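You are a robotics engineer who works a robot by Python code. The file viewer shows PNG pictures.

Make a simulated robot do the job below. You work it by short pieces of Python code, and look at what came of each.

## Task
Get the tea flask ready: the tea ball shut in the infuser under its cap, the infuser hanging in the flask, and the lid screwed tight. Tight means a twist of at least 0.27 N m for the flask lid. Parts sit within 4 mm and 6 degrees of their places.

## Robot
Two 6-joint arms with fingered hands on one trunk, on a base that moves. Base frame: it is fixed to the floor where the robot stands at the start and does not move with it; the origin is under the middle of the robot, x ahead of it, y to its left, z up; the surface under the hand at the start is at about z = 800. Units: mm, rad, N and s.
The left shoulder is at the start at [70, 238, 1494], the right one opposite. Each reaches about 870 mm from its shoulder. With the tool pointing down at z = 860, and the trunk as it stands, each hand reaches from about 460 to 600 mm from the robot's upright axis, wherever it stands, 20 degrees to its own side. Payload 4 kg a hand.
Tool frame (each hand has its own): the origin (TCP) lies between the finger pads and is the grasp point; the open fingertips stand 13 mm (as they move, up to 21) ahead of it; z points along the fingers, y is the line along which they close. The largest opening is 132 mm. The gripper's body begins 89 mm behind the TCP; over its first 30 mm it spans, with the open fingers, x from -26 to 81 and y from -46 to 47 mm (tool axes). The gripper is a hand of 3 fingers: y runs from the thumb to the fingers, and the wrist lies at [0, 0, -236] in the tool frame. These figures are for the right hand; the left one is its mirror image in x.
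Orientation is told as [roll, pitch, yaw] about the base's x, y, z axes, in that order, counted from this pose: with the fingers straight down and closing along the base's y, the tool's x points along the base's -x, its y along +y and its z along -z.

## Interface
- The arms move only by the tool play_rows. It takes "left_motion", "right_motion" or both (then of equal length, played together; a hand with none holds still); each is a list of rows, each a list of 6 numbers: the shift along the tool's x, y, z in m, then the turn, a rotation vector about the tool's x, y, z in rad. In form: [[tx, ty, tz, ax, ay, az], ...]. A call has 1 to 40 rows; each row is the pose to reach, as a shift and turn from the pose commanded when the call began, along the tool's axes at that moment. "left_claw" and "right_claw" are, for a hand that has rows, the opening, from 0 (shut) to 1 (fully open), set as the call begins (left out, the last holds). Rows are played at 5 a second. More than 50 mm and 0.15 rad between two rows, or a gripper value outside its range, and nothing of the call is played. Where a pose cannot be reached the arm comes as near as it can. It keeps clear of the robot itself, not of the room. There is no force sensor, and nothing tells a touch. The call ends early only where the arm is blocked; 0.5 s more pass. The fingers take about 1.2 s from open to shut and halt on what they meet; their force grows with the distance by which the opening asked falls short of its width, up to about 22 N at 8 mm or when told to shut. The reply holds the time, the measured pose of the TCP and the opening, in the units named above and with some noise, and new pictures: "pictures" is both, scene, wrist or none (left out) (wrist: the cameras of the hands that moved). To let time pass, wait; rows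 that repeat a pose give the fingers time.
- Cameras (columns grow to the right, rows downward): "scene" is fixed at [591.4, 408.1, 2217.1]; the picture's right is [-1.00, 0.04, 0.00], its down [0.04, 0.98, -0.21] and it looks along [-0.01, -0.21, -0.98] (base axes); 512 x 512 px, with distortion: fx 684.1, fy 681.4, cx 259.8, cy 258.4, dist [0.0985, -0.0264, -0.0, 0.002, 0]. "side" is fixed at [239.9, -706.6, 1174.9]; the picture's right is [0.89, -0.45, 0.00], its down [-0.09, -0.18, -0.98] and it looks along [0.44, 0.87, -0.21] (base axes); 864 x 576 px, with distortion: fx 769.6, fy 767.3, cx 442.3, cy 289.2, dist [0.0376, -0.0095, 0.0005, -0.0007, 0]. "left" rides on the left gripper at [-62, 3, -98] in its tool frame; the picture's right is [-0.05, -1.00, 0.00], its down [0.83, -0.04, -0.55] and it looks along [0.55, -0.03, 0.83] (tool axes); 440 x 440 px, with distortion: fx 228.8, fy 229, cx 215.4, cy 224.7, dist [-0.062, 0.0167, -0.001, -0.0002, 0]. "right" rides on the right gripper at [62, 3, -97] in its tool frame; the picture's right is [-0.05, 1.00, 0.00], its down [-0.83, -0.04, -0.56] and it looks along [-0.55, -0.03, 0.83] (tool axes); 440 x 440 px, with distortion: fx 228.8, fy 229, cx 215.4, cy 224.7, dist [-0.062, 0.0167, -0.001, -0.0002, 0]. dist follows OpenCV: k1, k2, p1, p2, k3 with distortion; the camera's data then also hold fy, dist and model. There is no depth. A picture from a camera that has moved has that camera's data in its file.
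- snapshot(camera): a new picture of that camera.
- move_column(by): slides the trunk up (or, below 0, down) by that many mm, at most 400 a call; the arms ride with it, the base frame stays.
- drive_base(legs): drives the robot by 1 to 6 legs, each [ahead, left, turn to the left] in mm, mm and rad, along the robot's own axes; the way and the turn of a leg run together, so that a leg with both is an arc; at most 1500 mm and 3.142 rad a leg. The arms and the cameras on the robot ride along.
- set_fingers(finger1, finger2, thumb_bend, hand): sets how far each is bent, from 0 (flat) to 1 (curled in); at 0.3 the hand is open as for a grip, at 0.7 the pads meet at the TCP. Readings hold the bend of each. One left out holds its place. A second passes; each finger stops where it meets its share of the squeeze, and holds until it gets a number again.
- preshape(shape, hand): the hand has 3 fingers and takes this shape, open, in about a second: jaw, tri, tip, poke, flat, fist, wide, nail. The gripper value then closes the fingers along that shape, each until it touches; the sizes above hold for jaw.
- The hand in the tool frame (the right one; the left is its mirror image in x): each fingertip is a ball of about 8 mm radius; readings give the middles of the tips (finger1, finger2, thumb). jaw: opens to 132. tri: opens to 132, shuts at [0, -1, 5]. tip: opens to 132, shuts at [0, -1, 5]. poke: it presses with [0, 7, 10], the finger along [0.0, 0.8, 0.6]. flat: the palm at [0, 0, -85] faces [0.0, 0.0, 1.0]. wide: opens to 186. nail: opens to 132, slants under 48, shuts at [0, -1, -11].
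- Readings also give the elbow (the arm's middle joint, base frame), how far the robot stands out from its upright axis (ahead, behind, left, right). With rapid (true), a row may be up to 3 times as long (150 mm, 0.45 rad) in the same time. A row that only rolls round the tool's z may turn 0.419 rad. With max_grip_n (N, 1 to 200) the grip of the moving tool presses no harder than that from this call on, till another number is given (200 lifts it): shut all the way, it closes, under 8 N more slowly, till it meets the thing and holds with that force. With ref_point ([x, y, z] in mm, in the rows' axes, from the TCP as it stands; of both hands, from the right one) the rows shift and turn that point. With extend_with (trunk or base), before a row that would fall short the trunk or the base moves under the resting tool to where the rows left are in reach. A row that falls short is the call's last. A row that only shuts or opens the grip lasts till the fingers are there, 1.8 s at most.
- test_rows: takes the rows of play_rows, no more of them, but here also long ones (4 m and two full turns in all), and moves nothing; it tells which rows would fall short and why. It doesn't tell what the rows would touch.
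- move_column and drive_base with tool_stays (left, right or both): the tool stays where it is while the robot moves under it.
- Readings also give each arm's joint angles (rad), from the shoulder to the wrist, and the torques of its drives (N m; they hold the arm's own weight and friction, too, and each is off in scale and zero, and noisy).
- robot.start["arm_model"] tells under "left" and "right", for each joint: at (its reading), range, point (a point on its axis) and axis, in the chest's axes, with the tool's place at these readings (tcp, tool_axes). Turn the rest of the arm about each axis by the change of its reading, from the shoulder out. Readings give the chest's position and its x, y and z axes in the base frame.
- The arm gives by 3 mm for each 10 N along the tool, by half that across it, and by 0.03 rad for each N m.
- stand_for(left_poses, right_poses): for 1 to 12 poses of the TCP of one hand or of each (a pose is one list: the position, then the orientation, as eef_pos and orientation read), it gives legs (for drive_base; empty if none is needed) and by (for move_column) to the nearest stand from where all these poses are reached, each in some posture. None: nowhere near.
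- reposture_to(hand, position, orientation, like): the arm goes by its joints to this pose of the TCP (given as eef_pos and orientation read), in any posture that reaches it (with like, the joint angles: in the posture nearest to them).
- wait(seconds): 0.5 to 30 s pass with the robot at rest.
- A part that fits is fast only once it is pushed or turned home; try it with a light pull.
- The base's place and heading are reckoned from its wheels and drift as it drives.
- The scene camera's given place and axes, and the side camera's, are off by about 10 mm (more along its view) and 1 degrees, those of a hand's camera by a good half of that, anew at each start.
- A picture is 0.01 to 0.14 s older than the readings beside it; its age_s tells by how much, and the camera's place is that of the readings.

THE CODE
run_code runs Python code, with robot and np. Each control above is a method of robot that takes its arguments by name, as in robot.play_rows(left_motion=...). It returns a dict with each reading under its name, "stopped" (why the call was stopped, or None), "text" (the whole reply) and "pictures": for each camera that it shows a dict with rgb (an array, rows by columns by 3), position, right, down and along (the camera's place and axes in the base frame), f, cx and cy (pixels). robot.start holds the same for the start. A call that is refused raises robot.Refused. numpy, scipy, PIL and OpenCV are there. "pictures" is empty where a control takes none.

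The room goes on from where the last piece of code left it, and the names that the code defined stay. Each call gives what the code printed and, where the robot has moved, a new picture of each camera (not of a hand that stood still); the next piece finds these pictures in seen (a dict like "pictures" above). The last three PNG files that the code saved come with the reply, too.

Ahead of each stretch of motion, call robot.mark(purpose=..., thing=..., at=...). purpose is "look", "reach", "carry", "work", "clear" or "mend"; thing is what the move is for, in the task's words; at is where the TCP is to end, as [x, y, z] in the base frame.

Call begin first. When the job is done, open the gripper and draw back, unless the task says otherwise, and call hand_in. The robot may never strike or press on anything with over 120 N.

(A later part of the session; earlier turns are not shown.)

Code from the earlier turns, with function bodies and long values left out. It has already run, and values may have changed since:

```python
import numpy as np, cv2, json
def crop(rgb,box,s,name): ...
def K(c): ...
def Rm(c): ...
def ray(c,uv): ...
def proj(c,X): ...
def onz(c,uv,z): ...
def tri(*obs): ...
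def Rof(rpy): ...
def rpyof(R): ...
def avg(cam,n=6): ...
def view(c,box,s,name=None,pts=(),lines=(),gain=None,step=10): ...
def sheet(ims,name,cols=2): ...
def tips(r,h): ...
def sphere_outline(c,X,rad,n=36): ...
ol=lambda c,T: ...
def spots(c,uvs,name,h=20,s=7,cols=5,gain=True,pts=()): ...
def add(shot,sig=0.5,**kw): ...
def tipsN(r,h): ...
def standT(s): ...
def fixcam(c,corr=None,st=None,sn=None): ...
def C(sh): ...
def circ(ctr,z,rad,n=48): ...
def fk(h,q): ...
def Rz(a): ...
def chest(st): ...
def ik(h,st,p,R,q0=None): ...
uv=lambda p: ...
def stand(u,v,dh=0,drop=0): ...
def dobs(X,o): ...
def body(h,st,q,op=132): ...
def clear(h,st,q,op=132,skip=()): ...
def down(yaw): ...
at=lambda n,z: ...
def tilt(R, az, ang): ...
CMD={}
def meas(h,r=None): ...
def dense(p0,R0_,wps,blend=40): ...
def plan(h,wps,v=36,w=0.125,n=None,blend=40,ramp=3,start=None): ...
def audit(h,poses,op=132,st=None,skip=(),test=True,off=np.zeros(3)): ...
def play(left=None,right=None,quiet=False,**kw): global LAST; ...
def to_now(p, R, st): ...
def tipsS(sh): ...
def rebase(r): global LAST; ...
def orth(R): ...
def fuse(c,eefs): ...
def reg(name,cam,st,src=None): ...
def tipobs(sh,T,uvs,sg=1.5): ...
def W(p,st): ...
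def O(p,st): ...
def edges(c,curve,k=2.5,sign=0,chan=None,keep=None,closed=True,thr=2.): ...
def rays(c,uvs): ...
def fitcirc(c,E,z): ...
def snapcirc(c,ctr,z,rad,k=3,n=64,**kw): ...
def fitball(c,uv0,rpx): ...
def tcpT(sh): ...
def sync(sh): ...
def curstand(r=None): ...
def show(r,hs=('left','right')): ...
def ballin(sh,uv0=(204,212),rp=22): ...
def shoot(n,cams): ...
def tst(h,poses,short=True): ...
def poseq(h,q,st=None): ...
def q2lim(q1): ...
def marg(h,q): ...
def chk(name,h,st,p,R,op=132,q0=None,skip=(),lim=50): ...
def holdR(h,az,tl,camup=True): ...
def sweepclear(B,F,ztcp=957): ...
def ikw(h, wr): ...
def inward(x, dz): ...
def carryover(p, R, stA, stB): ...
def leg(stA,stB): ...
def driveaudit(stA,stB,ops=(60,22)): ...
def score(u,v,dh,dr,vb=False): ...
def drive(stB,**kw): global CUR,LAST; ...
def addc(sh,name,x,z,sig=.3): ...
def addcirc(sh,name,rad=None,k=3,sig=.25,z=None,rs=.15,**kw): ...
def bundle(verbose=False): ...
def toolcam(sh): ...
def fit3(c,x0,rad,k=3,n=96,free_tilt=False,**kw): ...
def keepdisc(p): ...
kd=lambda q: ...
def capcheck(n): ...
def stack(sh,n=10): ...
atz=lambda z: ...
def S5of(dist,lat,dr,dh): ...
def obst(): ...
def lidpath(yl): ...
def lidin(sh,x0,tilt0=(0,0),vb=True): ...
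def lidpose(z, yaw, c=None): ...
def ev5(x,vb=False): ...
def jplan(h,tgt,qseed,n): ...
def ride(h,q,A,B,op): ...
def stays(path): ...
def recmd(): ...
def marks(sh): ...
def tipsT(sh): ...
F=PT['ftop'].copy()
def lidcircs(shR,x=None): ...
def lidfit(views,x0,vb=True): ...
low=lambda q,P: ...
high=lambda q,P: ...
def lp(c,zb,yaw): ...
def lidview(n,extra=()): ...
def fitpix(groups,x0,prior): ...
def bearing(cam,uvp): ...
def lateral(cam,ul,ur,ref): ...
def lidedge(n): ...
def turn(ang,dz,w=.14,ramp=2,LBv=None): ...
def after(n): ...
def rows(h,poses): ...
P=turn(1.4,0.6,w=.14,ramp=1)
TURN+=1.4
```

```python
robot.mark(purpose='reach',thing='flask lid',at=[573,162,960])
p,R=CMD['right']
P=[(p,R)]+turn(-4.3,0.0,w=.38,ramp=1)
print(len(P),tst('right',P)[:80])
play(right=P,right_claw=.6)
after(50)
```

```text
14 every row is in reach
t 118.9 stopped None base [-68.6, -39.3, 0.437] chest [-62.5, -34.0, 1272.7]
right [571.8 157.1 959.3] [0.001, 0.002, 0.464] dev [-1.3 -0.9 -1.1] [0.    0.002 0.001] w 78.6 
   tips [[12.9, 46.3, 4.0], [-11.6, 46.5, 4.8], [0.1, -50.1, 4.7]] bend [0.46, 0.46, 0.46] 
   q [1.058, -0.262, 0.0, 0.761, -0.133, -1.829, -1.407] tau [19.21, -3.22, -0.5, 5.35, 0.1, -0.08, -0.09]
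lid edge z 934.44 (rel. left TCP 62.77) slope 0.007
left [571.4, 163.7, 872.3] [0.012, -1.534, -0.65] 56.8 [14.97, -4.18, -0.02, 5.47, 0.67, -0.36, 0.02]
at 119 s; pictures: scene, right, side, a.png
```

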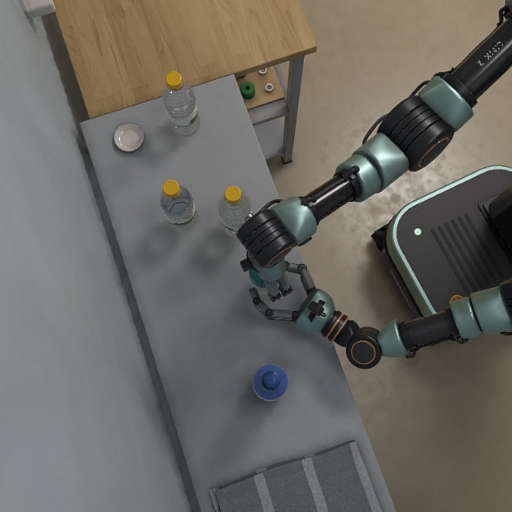

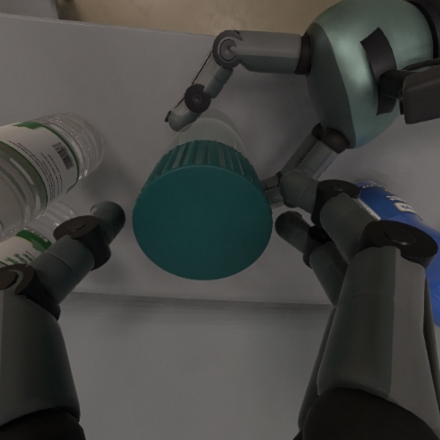

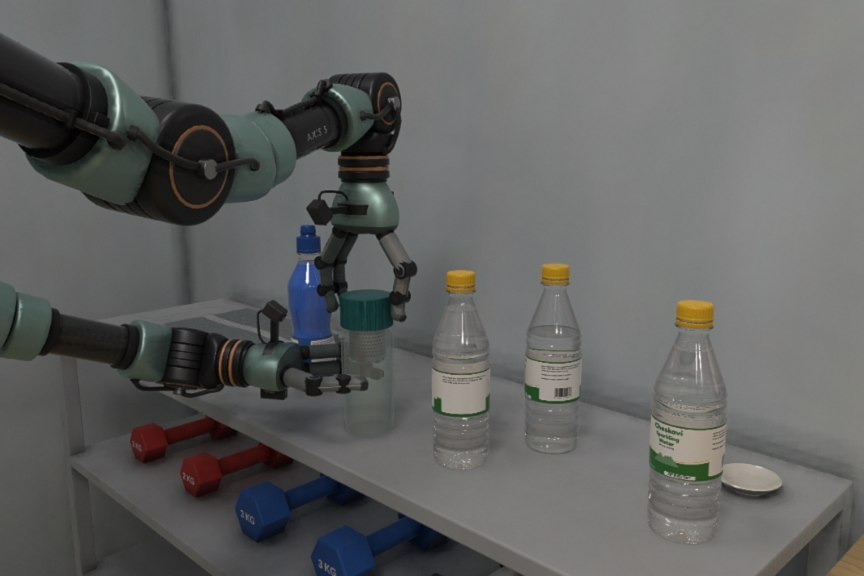

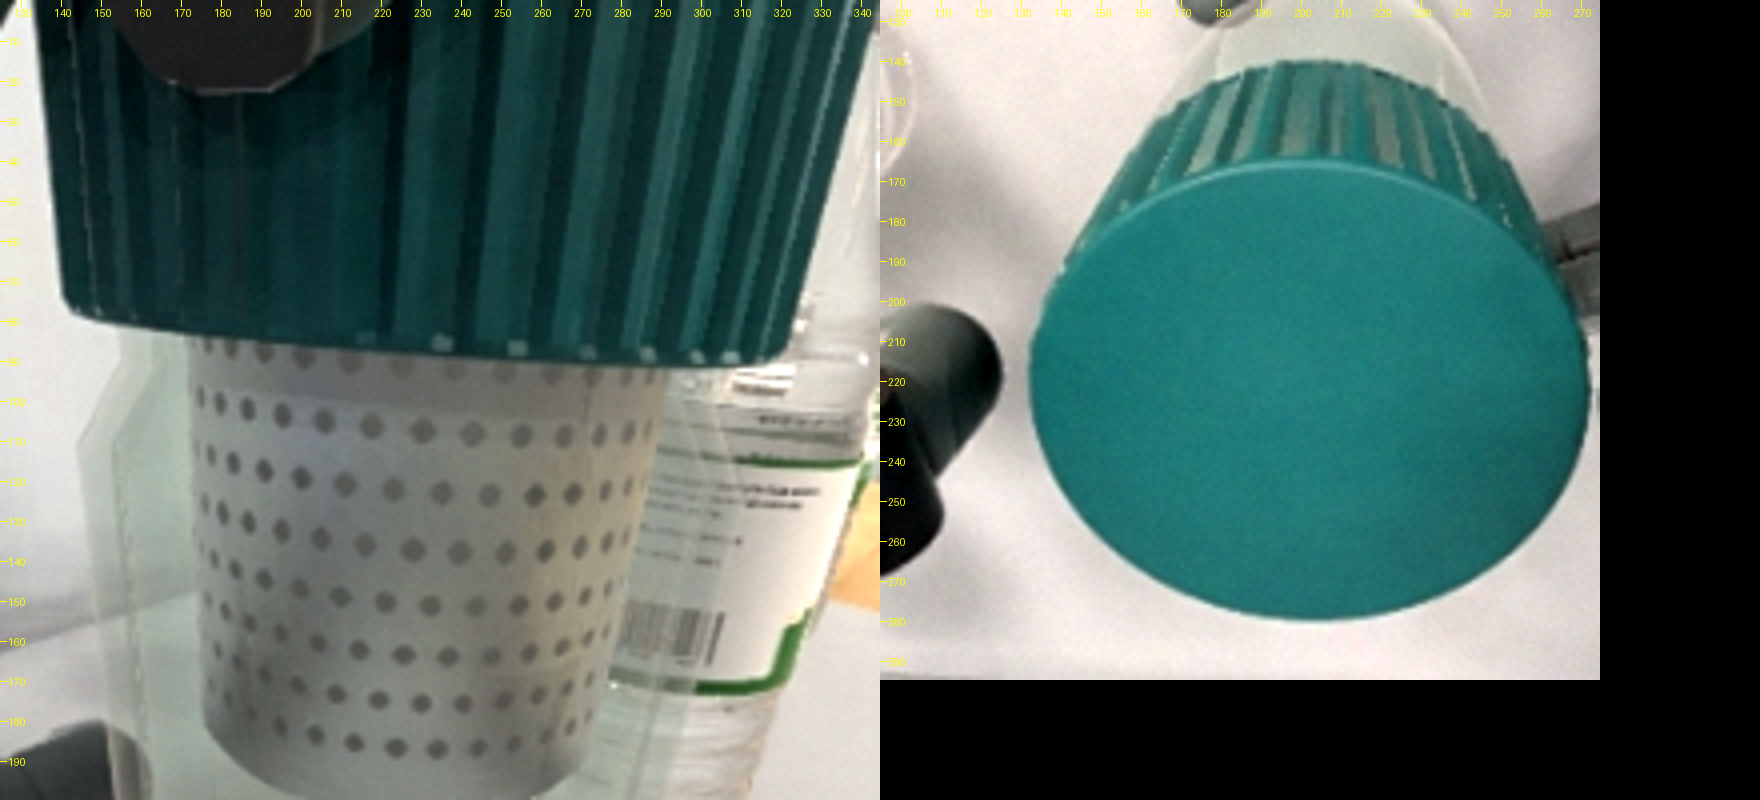

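```python
p,R=CMD['right']
play(right=[(p,R)],right_claw=.36)
shoot(51,('right','left'))
robot.mark(purpose='work',thing='flask lid',at=[573,162,959])
P=turn(0.8,0.5,w=.14,ramp=1)
play(right=P); TURN+=0.8
after(52)
sheet([view(C('right51'),(120,125,280,205),6,gain=True),view(C('right52'),(120,125,280,205),6,gain=True)],'b.png')
```

```text
t 120.2 stopped None base [-68.6, -39.3, 0.437] chest [-62.4, -34.0, 1272.7]
right [572.9 158.4 959.3] [-0.001, 0.003, 0.463] dev [-0.2  0.4 -1.1] [-0.002  0.002  0.   ] w 55.0 
   tips [[11.2, 36.0, 5.3], [-12.0, 35.5, 4.9], [-0.2, -36.0, 4.3]] bend [0.53, 0.54, 0.53] 
   q [1.059, -0.262, 0.0, 0.756, -0.131, -1.827, -1.403] tau [18.89, -2.53, -0.56, 6.15, -0.06, -0.12, -0.05]
t 122.0 stopped None base [-68.6, -39.3, 0.437] chest [-62.6, -34.0, 1272.7]
right [572.9 158.5 959. ] [-0.001, 0.0, -0.333] dev [-0.   0.5 -0.9] [-0.001  0.     0.004] w 54.8 
   tips [[11.2, 36.0, 5.3], [-12.0, 35.5, 4.9], [-0.2, -36.0, 4.3]] bend [0.53, 0.54, 0.53] 
   q [1.058, -0.262, 0.0, 0.757, -0.133, -1.826, -0.607] tau [18.51, -2.44, -0.49, 5.91, -0.21, 0.15, -0.01]
lid edge z 934.55 (rel. left TCP 62.73) slope -0.004
left [571.6, 163.7, 872.5] [-0.028, -1.532, -0.612] 56.8 [14.82, -4.42, -0.12, 5.07, 0.52, -0.48, 0.0]
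at 122 s; pictures: scene, right, side, a.png, b.png
```

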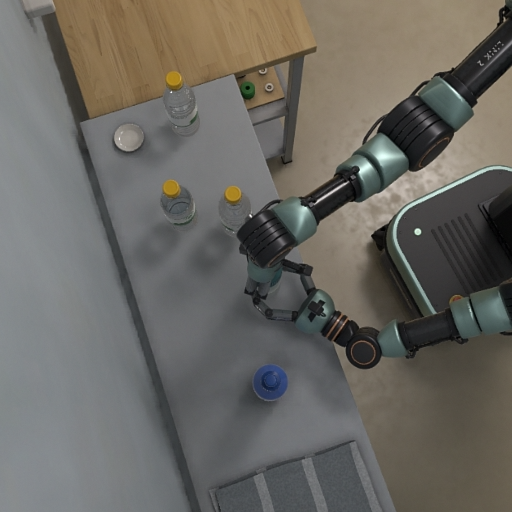

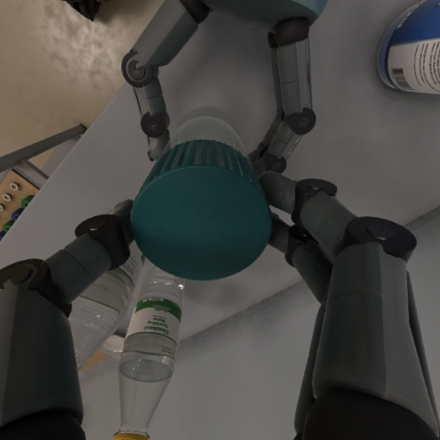

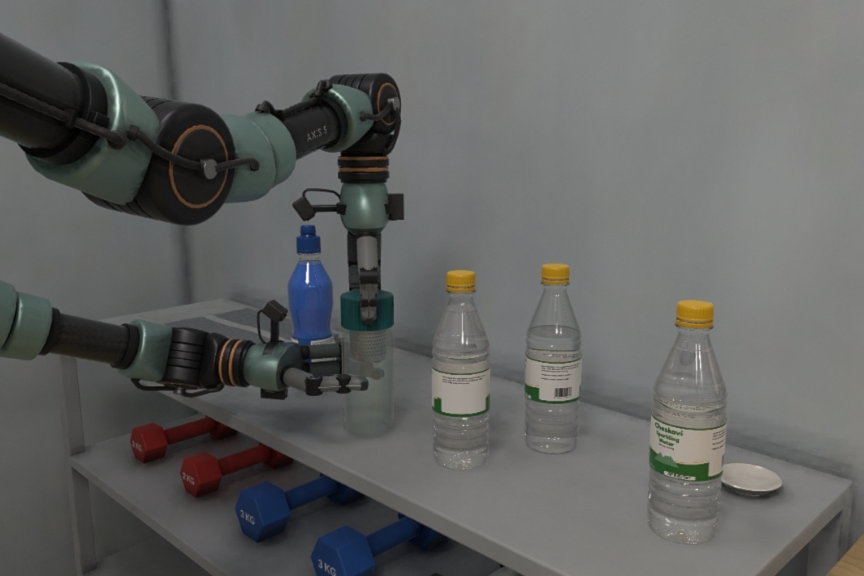

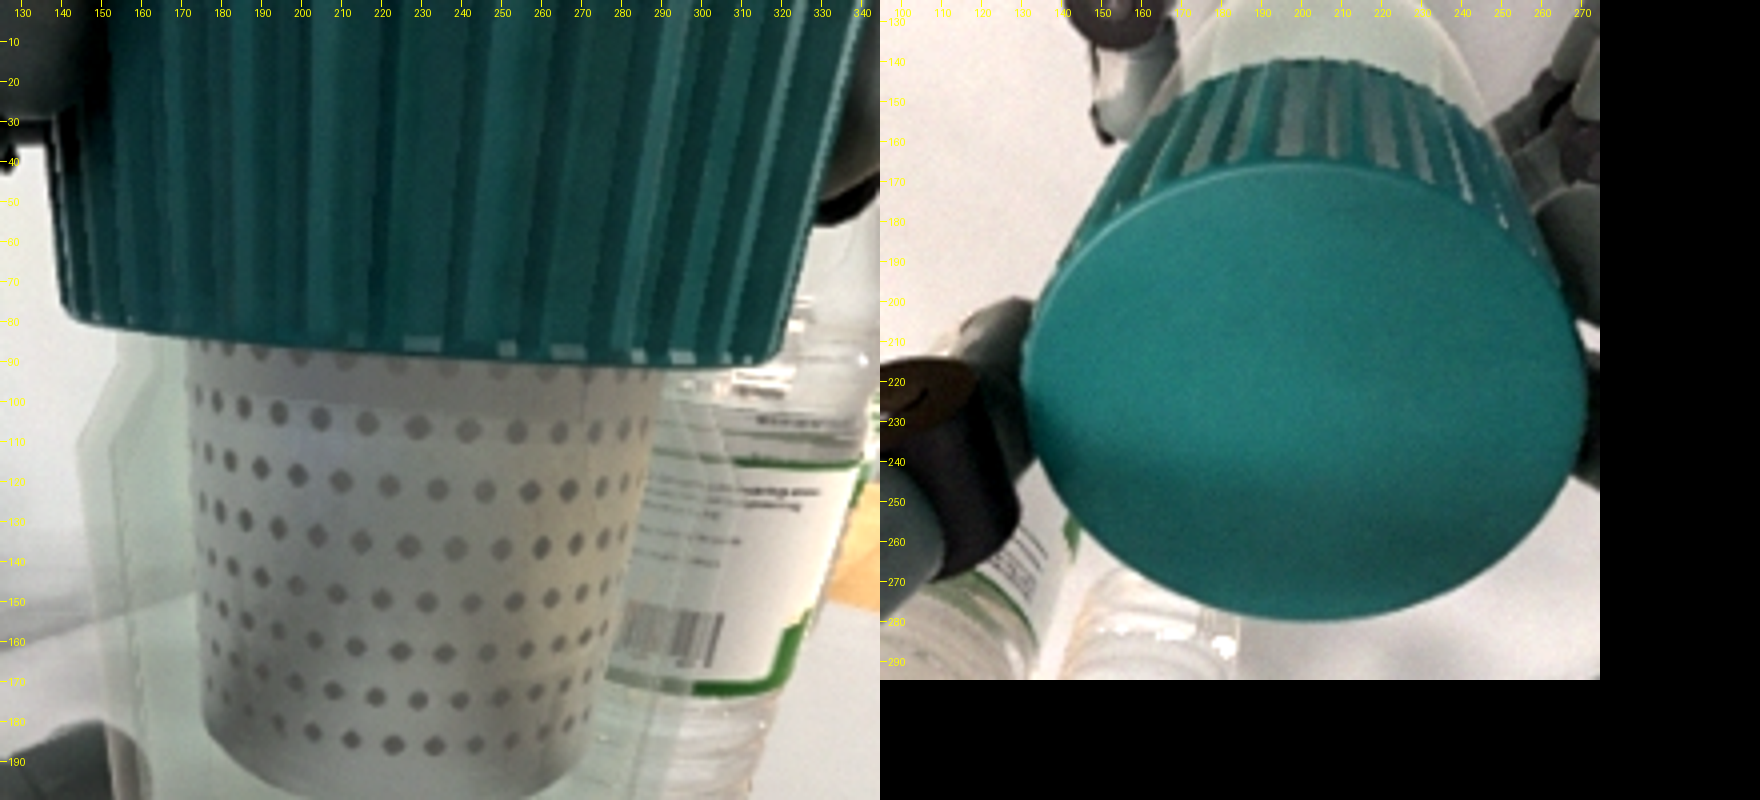

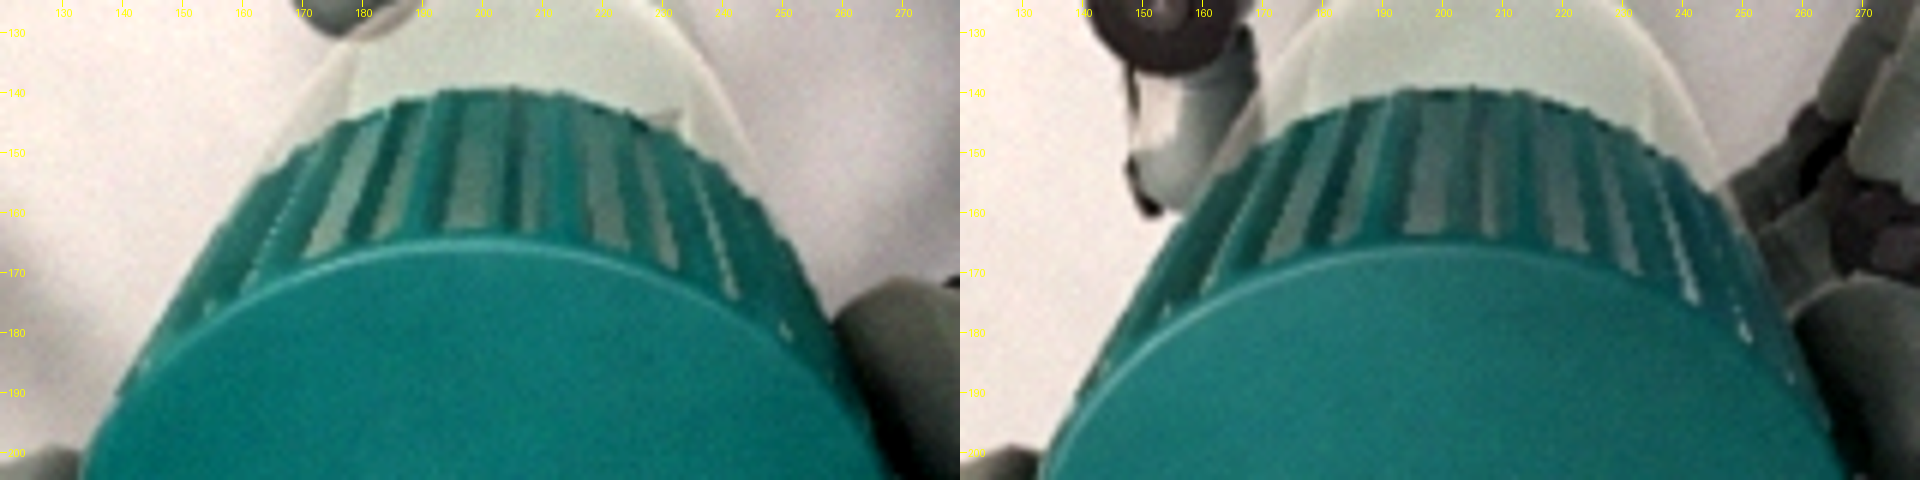

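```python
P=turn(0.9,0.5,w=.14,ramp=1)
play(right=P); TURN+=0.9
after(53)
```

```text
t 124.0 stopped None base [-68.6, -39.3, 0.437] chest [-62.6, -34.2, 1272.7]
right [571.7 156.6 959.4] [-0.001, 0.004, -1.237] dev [-1.1 -1.5 -0. ] [0.003 0.002 0.   ] w 54.8 
   tips [[11.2, 36.0, 5.3], [-12.0, 35.5, 4.9], [-0.2, -36.0, 4.3]] bend [0.53, 0.54, 0.53] 
   q [1.054, -0.26, 0.0, 0.763, -0.127, -1.827, 0.295] tau [19.12, -1.56, -0.53, 5.21, -0.25, 0.19, -0.06]
lid edge z 934.34 (rel. left TCP 62.57) slope 0.003
left [571.8, 164.4, 872.3] [0.012, -1.532, -0.651] 56.8 [14.12, -3.92, -0.04, 5.23, 0.57, -0.29, 0.02]
at 124 s; pictures: scene, right, side, a.png
```

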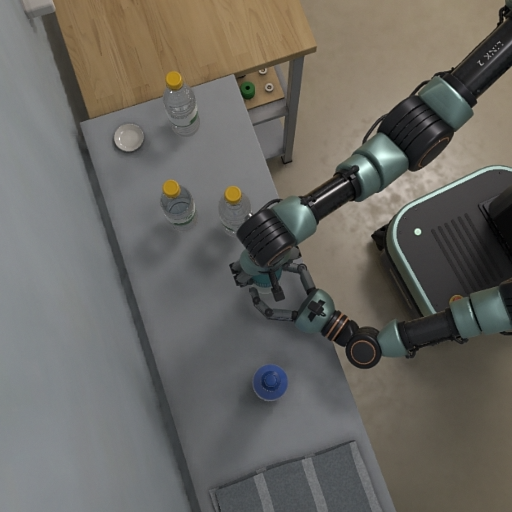

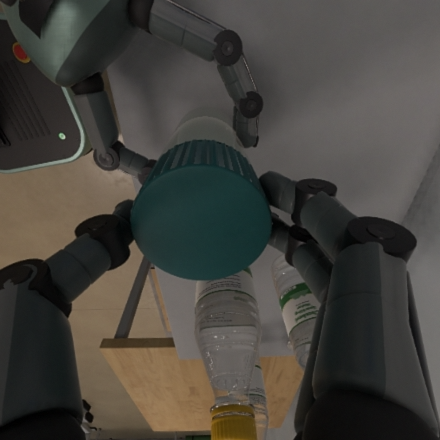

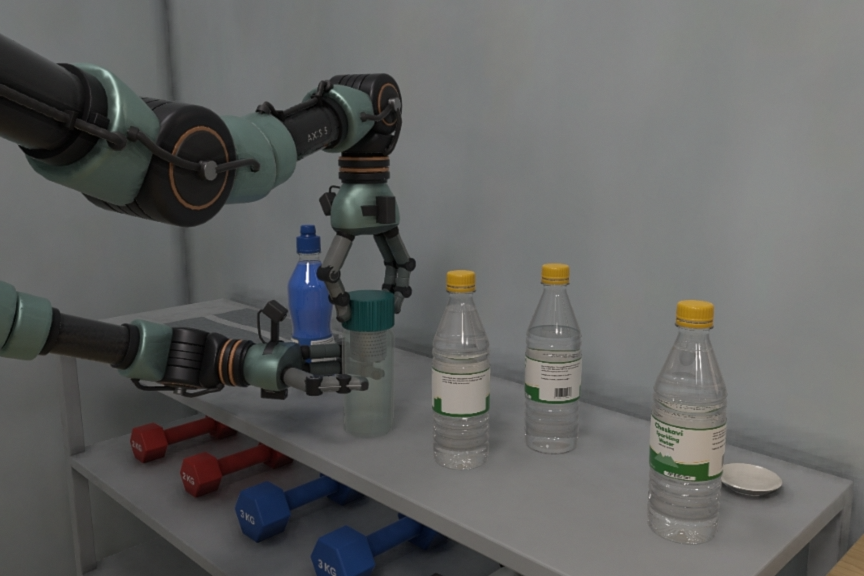

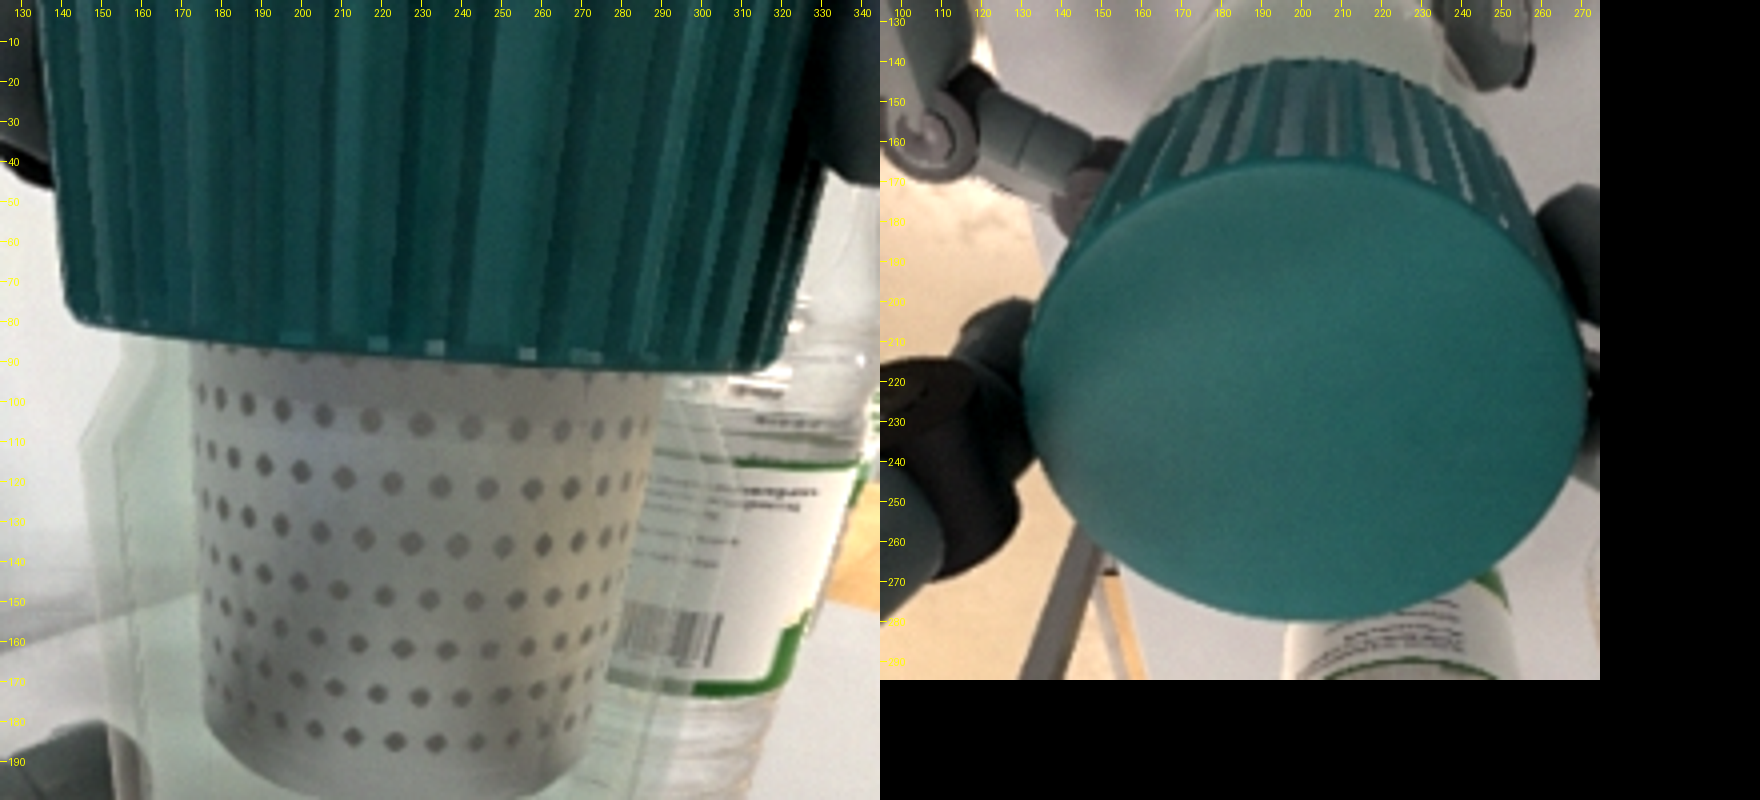

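```python
P=turn(0.9,0.9,w=.14,ramp=1)
play(right=P); TURN+=0.9
after(54)
```

```text
t 126.0 stopped None base [-68.6, -39.3, 0.437] chest [-62.5, -33.9, 1272.7]
right [573.3 158.5 957.8] [-0.006, 0.0, -2.121] dev [ 0.5  0.2 -0.8] [0.003 0.005 0.016] w 54.8 
   tips [[11.3, 34.9, 4.9], [-12.0, 35.5, 4.9], [-0.2, -36.0, 4.3]] bend [0.54, 0.53, 0.53] 
   q [1.059, -0.26, 0.0, 0.752, -0.126, -1.822, 1.182] tau [18.98, -0.88, -0.42, 5.46, -0.46, 0.13, 0.43]
lid edge z 934.75 (rel. left TCP 62.02) slope 0.005
left [571.4, 164.4, 872.9] [0.01, -1.532, -0.664] 57.0 [15.05, -2.76, 0.05, 5.21, 0.88, -0.11, 0.02]
at 126 s; pictures: scene, right, side, a.png
```

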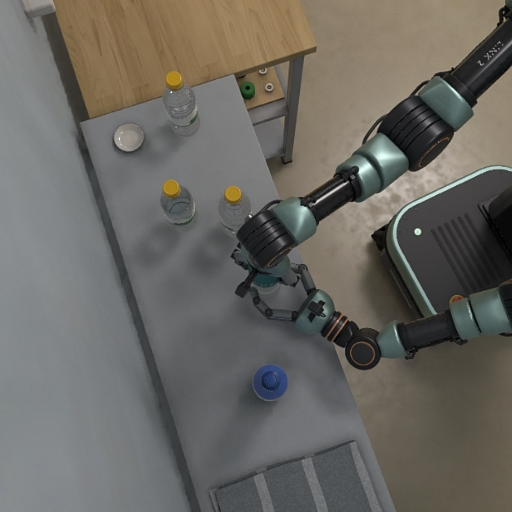

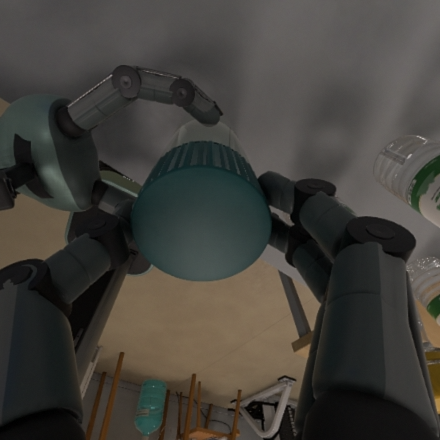

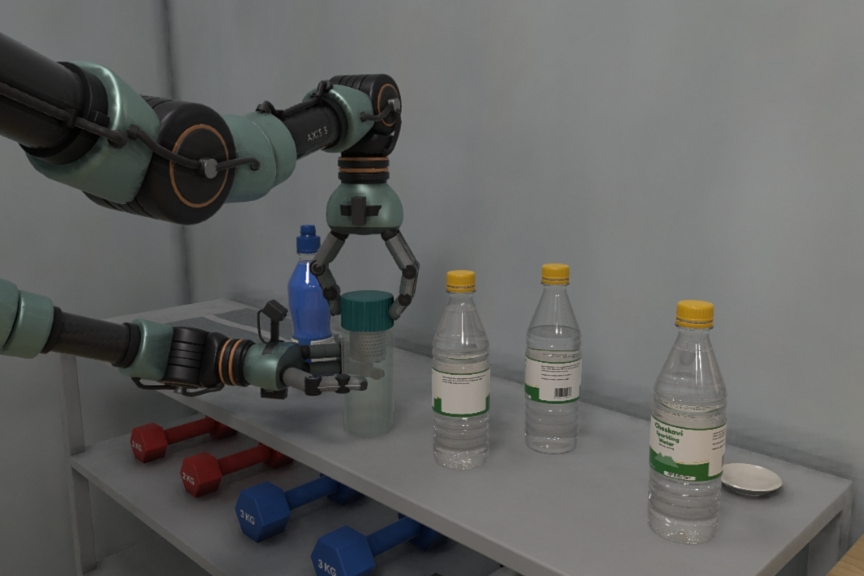

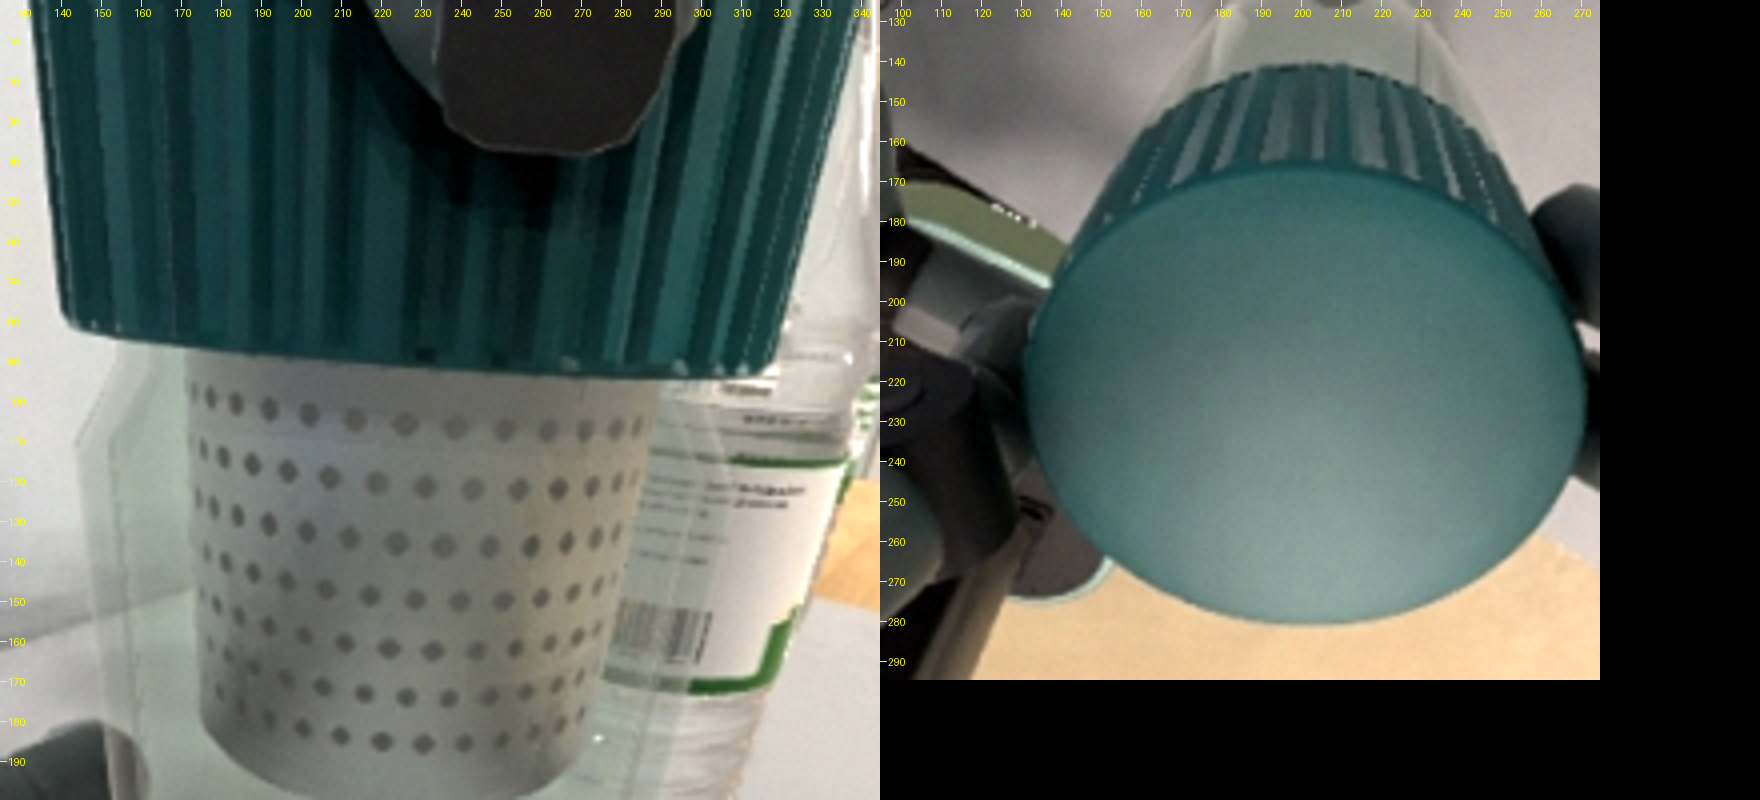

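```python
T=[];Y=[];YL=[]
for i in range(10):
    r=robot.snapshot(camera='right')
    if 'right_joint torques' in r:
        T.append(r['right_joint torques'][6]); Y.append(r['right_orientation'][2]); YL.append(r['left_orientation'][0]+r['left_orientation'][2])
print(T,np.mean(T) if T else None); print(Y, rpyof(CMD['right'][1])); print(np.round(YL,3), r.get('t'))
sheet([view(C('left53'),(125,0,345,200),4,gain=True),view(C('left54'),(125,0,345,200),4,gain=True)],'a.png')
sheet([view(C('right53'),(120,125,280,205),6,gain=True),view(C('right54'),(120,125,280,205),6,gain=True)],'b.png')
```

```text
[] None
[] [ 0.        0.       -2.137048]
[] None
at 126 s; pictures: a.png, b.png
```

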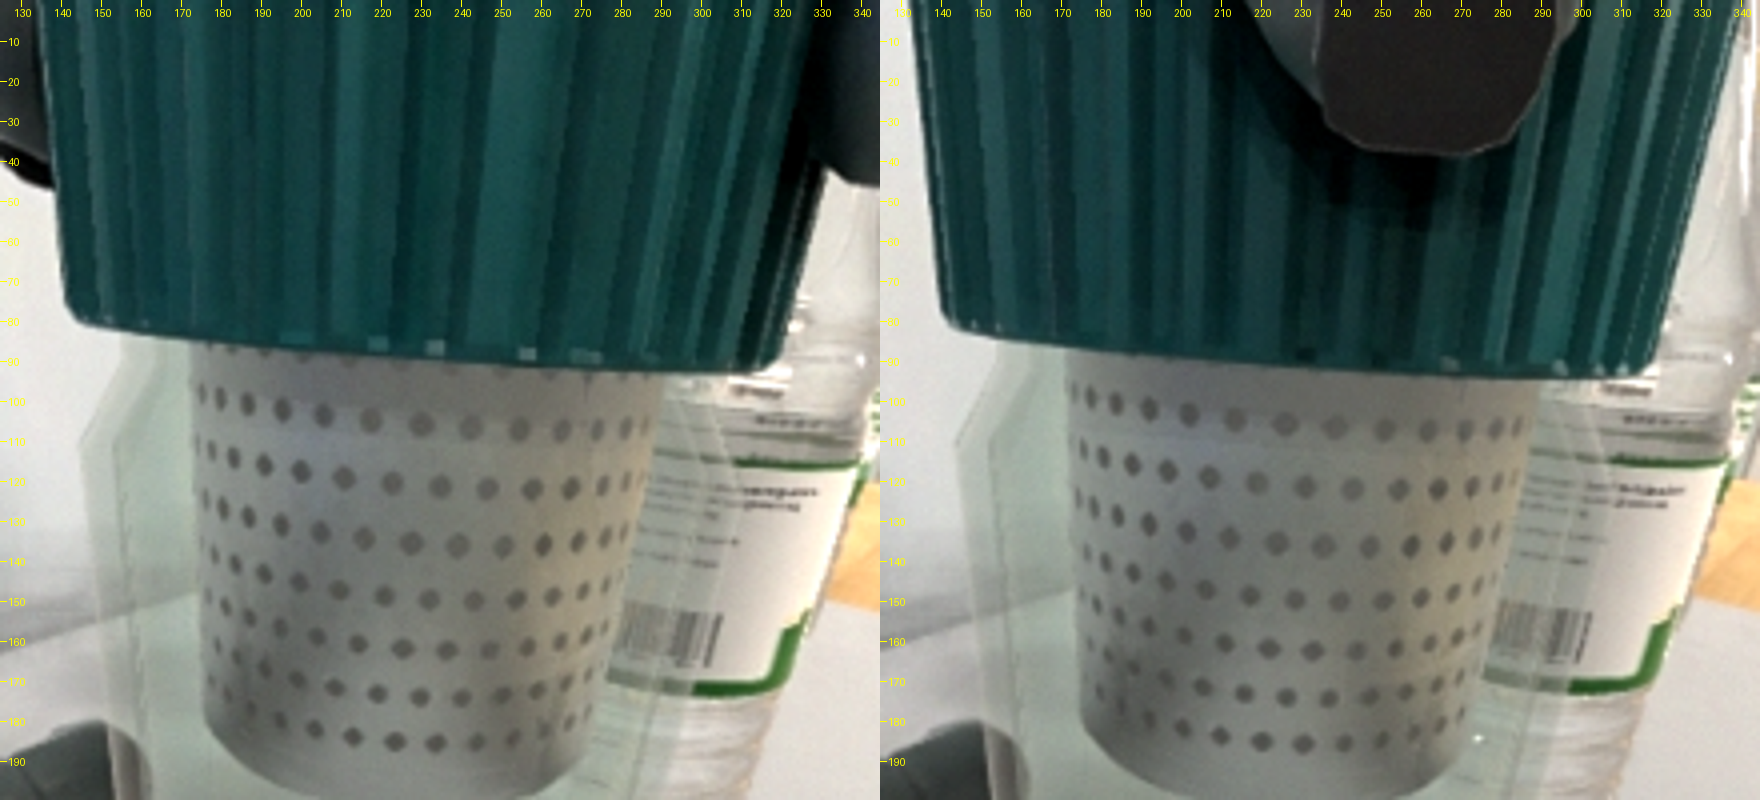

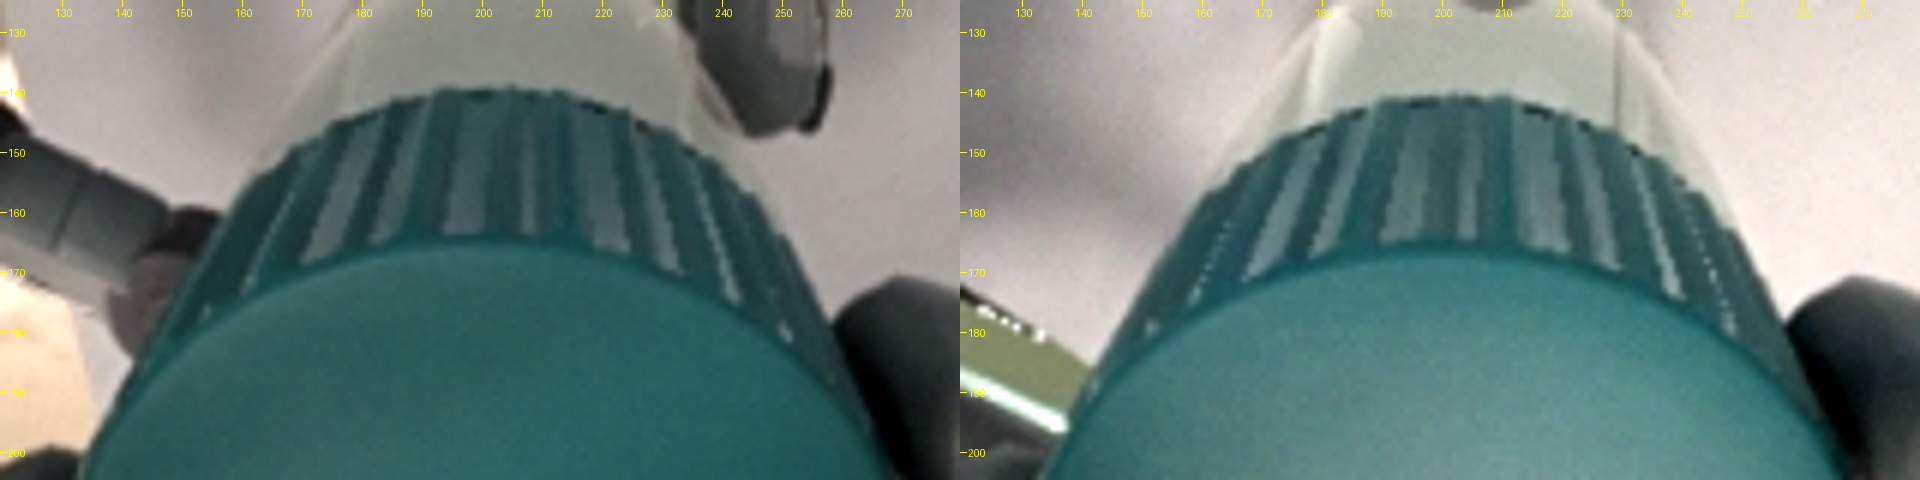

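```python
p,R=CMD['right']
d=np.array([-.78,-.63,0]); az=np.arctan2(.63,.78)
for ang in (.5,-.5):
    R2=tilt(R,az,ang); print(ang,R2[:,2])
pl,Rl=CMD['left']
for L in (130,150,170):
    PL=plan('left',[(pl-Rl[:,2]*L,Rl)],v=25)
    print(L,len(PL),tst('left',PL)[:200])
```

```text
0.5 [ 0.37296487  0.30124086 -0.87758256]
-0.5 [-0.37296487 -0.30124086 -0.87758256]
130 9 every row is in reach
150 10 every row is in reach
170 10 every row is in reach
at 126 s; pictures: scene, side
```

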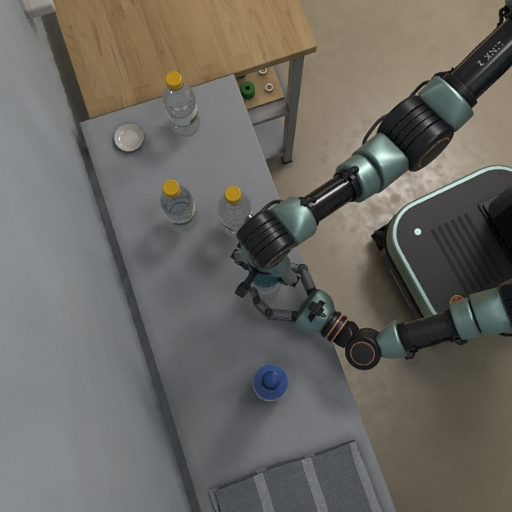

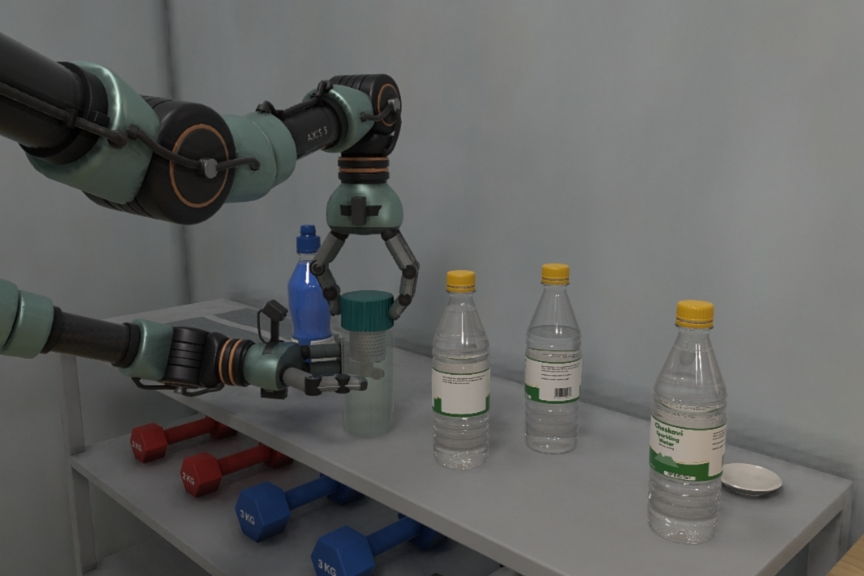

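```python
p,R=CMD['right']
cands={}
for nm,(back,z,ang) in dict(a=(90,1075,.5),b=(110,1080,.65),c=(70,1080,.5)).items():
    w1=(p+[0,0,45],tilt(R,az,.04)); w2=(np.r_[(p+d*back)[:2],z],tilt(R,az,ang))
    P=[(p,R)]+plan('right',[w1,w2],v=28,w=.11,blend=22)
    cands[nm]=P; print(nm,w2[0].round(0)); audit('right',P,86,skip=['flask'])
    # fingertip clearance from the lid
    m=1e9
    for pp,RR in P:
        for t in ([12,50,5],[-12,50,5],[0,-52,4]):
            X=pp+RR@np.array(t,float); rr=np.linalg.norm(X[:2]-F[:2])-31.2; zz=X[2]-971
            m=min(m,np.hypot(max(rr,0),max(zz,0))-8)
    print('  tip clearance',round(m,1))
PL=[(pl,Rl)]+plan('left',[(pl-Rl[:,2]*160,Rl)],v=28); audit('left',PL,92,skip=['flask'])
```

```text
a [ 503.  102. 1075.]
right 10 rows; ik err 8.9 qmin [ 0.58 -0.4   0.73 -0.33 -2.01  0.94] qmax [ 1.06 -0.26  1.95 -0.13 -1.81  1.2 ] {'b1': (54, 'finger', 0)}
   right hand would fall short: row 6, 7, 8, 9, 10 (row 6: joint 5 at its end (1 is at the shoulder); short by 10.0 mm and 0.035 rad; no clear posture reaches the last pose from here; it does with the base -71.0 mm ahead and 71.0 to the left; it does with the tool turned by [0.227, 0.035, 0.105] rad about the base axes; with extend_with the robot looks for a place from which the rows are in reach)
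  tip clearance 11.8
b [ 487.   89. 1080.]
right 11 rows; ik err 11.5 qmin [ 0.47 -0.4   0.73 -0.31 -2.01  0.9 ] qmax [ 1.06 -0.26  2.13 -0.13 -1.81  1.2 ] {'b1': (54, 'finger', 0)}
   right hand would fall short: row 6, 7, 8, 9, 10, 11 (row 6: the arm would meet the robot's body; short by 12.0 mm and 0.052 rad; no clear posture reaches the last pose from here; it does with the base 0.0 mm ahead and 100.0 to the left; it does with the tool turned by [0.209, 0.035, 0.14] rad about the base axes; with extend_with the robot looks for a place from which the rows are in reach)
  tip clearance 11.8
c [ 518.  114. 1080.]
right 10 rows; ik err 3.6 qmin [ 0.64 -0.4   0.73 -0.32 -2.01  0.96] qmax [ 1.06 -0.26  1.86 -0.13 -1.81  1.2 ] {'b1': (54, 'finger', 0)}
   right hand would fall short: row 7, 8, 9, 10 (row 7: the arm would meet the robot's body; short by 26.0 mm and 0.105 rad; no clear posture reaches the last pose from here; it does with the base -71.0 mm ahead and 71.0 to the left; it does with the tool turned by [0.227, 0.035, 0.105] rad about the base axes; with extend_with the robot looks for a place from which the rows are in reach)
  tip clearance 11.8
left 10 rows; ik err 0.0 qmin [ 0.2  -0.19  0.55  1.57 -1.09 -0.47] qmax [ 0.6   0.05  1.21  1.66 -0.94 -0.15] {'blue': (56, 'finger', 4)}
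   every row is in reach
at 126 s; pictures: scene, side
```

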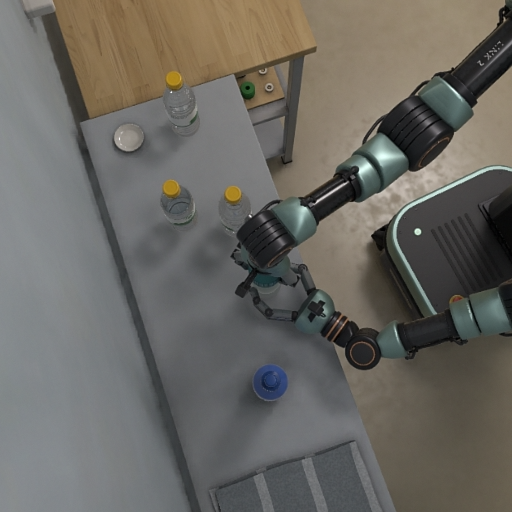

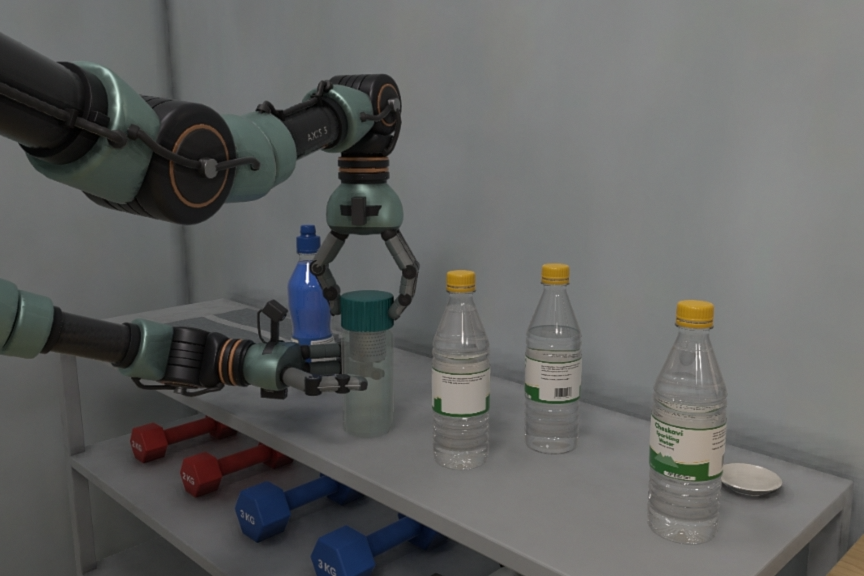

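```python
cands={}
for nm,(back,z,ang,a1,az_) in dict(a=(0,1075,.5,.12,az),b=(20,1080,.65,.15,az),c=(30,1080,.8,.18,az),d=(20,1080,.7,.15,az+.3)).items():
    w1=(p+[0,0,42],tilt(R,az_,a1)); w2=(np.r_[(p+d*back)[:2],z],tilt(R,az_,ang))
    P=[(p,R)]+plan('right',[w1,w2],v=28,w=.11,blend=22)
    cands[nm]=P; print(nm,w2[0].round(0)); audit('right',P,86,skip=['flask'])
    m=1e9
    for pp,RR in P:
        for t in ([12,50,5],[-12,50,5],[0,-52,4]):
            X=pp+RR@np.array(t,float); rr=np.linalg.norm(X[:2]-F[:2])-31.2; zz=X[2]-971
            m=min(m,np.hypot(max(rr,0),max(zz,0))-8)
    print('  tip clearance',round(m,1))
```

```text
a [ 573.  158. 1075.]
right 9 rows; ik err 0.0 qmin [ 0.8  -0.34  0.73 -0.22 -1.91  1.07] qmax [ 1.06 -0.26  1.54 -0.13 -1.81  1.2 ] {'b1': (54, 'finger', 0)}
   right hand would fall short: row 7, 8, 9 (row 7: the arm would meet the robot's body; short by 11.0 mm and 0.052 rad; no clear posture reaches the last pose from here; it does with the base 0.0 mm ahead and 100.0 to the left; it does with the tool turned by [0.122, 0.209, 0.122] rad about the base axes; with extend_with the robot looks for a place from which the rows are in reach)
  tip clearance 11.8
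b [ 557.  146. 1080.]
right 11 rows; ik err 0.0 qmin [ 0.64 -0.39  0.73 -0.25 -1.9   1.  ] qmax [ 1.06 -0.26  1.78 -0.13 -1.78  1.2 ] {'b1': (54, 'finger', 0)}
   right hand would fall short: row 7, 8, 9, 10, 11 (row 7: the arm would meet the robot's body; short by 17.0 mm and 0.105 rad; the last pose is in reach with the trunk moved by -450.0 mm; with extend_with the robot looks for a place from which the rows are in reach)
  tip clearance 11.7
c [ 549.  139. 1080.]
right 12 rows; ik err 3.9 qmin [ 0.51 -0.4   0.73 -0.25 -1.88  0.95] qmax [ 1.06 -0.26  1.92 -0.13 -1.66  1.2 ] {'b1': (54, 'finger', 0)}
   right hand would fall short: row 6, 7, 8, 9, 10, 11, 12 (row 6: the arm would meet the robot's body; short by 7.0 mm and 0.052 rad; the last pose is in reach with the trunk moved by -500.0 mm; with extend_with the robot looks for a place from which the rows are in reach)
  tip clearance 11.7
d [ 557.  146. 1080.]
right 11 rows; ik err 0.0 qmin [ 0.65 -0.26  0.73 -0.13 -1.91  1.14] qmax [ 1.06 -0.22  1.78  0.12 -1.8   1.2 ] {'b1': (54, 'finger', 0)}
   every row is in reach
  tip clearance 11.8
at 126 s; pictures: scene, side
```

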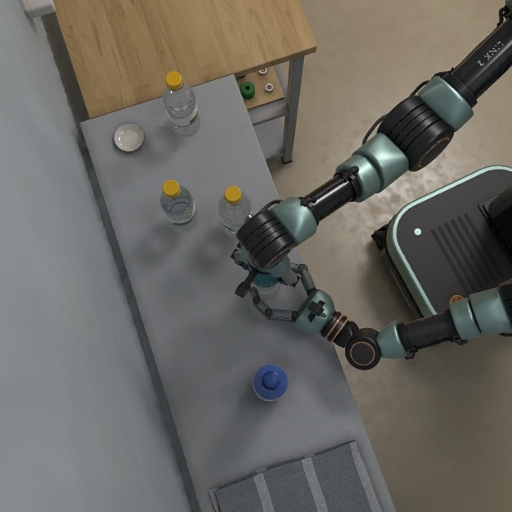

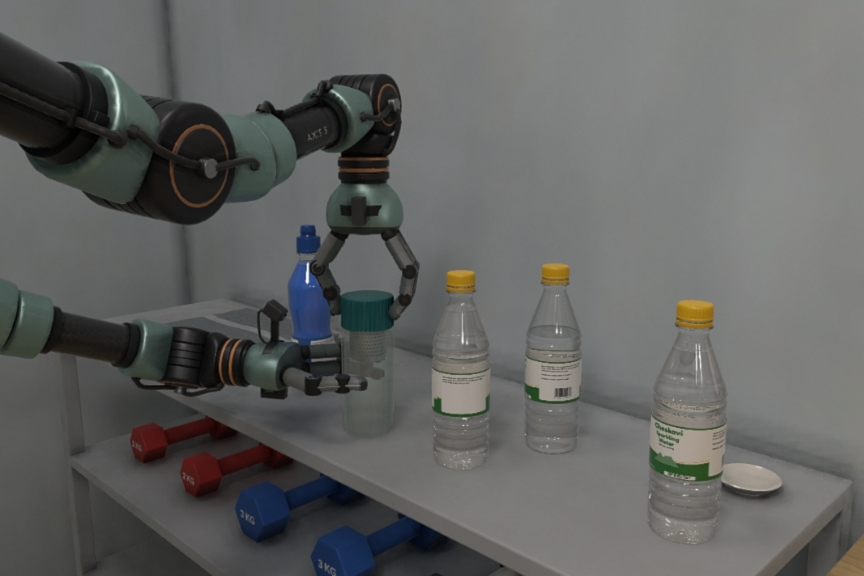

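```python
for nm,(back,z,ang,a1,az_) in dict(e=(50,1110,.85,.15,1.05),f=(60,1110,.85,.15,1.2),g=(40,1120,.85,.15,1.1)).items():
    dd=-np.array([np.cos(az_),np.sin(az_),0])
    w1=(p+[0,0,42],tilt(R,az_,a1)); w2=(np.r_[(p+dd*back)[:2],z],tilt(R,az_,ang))
    P=[(p,R)]+plan('right',[w1,w2],v=28,w=.11,blend=22)
    cands[nm]=P; print(nm,w2[0].round(0)); audit('right',P,86,skip=['flask'])
    M=[]
    for pp,RR in P:
        m=1e9
        for t in ([12,50,5],[-12,50,5],[0,-52,4]):
            X=pp+RR@np.array(t,float); rr=np.linalg.norm(X[:2]-F[:2])-31.2; zz=X[2]-971
            m=min(m,np.hypot(max(rr,0),max(zz,0))-8)
        M.append(round(m))
    print('  tip clearance',M)
```

```text
e [ 548.  115. 1110.]
right 12 rows; ik err 0.0 qmin [ 0.59 -0.26  0.73 -0.13 -1.93  1.15] qmax [ 1.06 -0.07  1.95  0.39 -1.78  1.25] {'b1': (54, 'finger', 0)}
   every row is in reach
  tip clearance [12, 12, 12, 22, 37, 52, 67, 83, 100, 112, 120, 125]
f [ 551.  102. 1110.]
right 12 rows; ik err 0.0 qmin [ 0.62 -0.26  0.73 -0.13 -1.95  1.17] qmax [ 1.06  0.07  1.89  0.63 -1.77  1.35] {'b1': (51, 'finger', 5)}
   every row is in reach
  tip clearance [12, 12, 12, 21, 36, 51, 66, 82, 98, 111, 119, 123]
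g [ 555.  123. 1120.]
right 12 rows; ik err 0.0 qmin [ 0.64 -0.26  0.73 -0.13 -1.94  1.16] qmax [ 1.06 -0.05  1.89  0.44 -1.79  1.28] {'b1': (54, 'finger', 0)}
   every row is in reach
  tip clearance [12, 12, 12, 22, 37, 53, 70, 87, 104, 117, 126, 130]
at 126 s; pictures: scene, side
```

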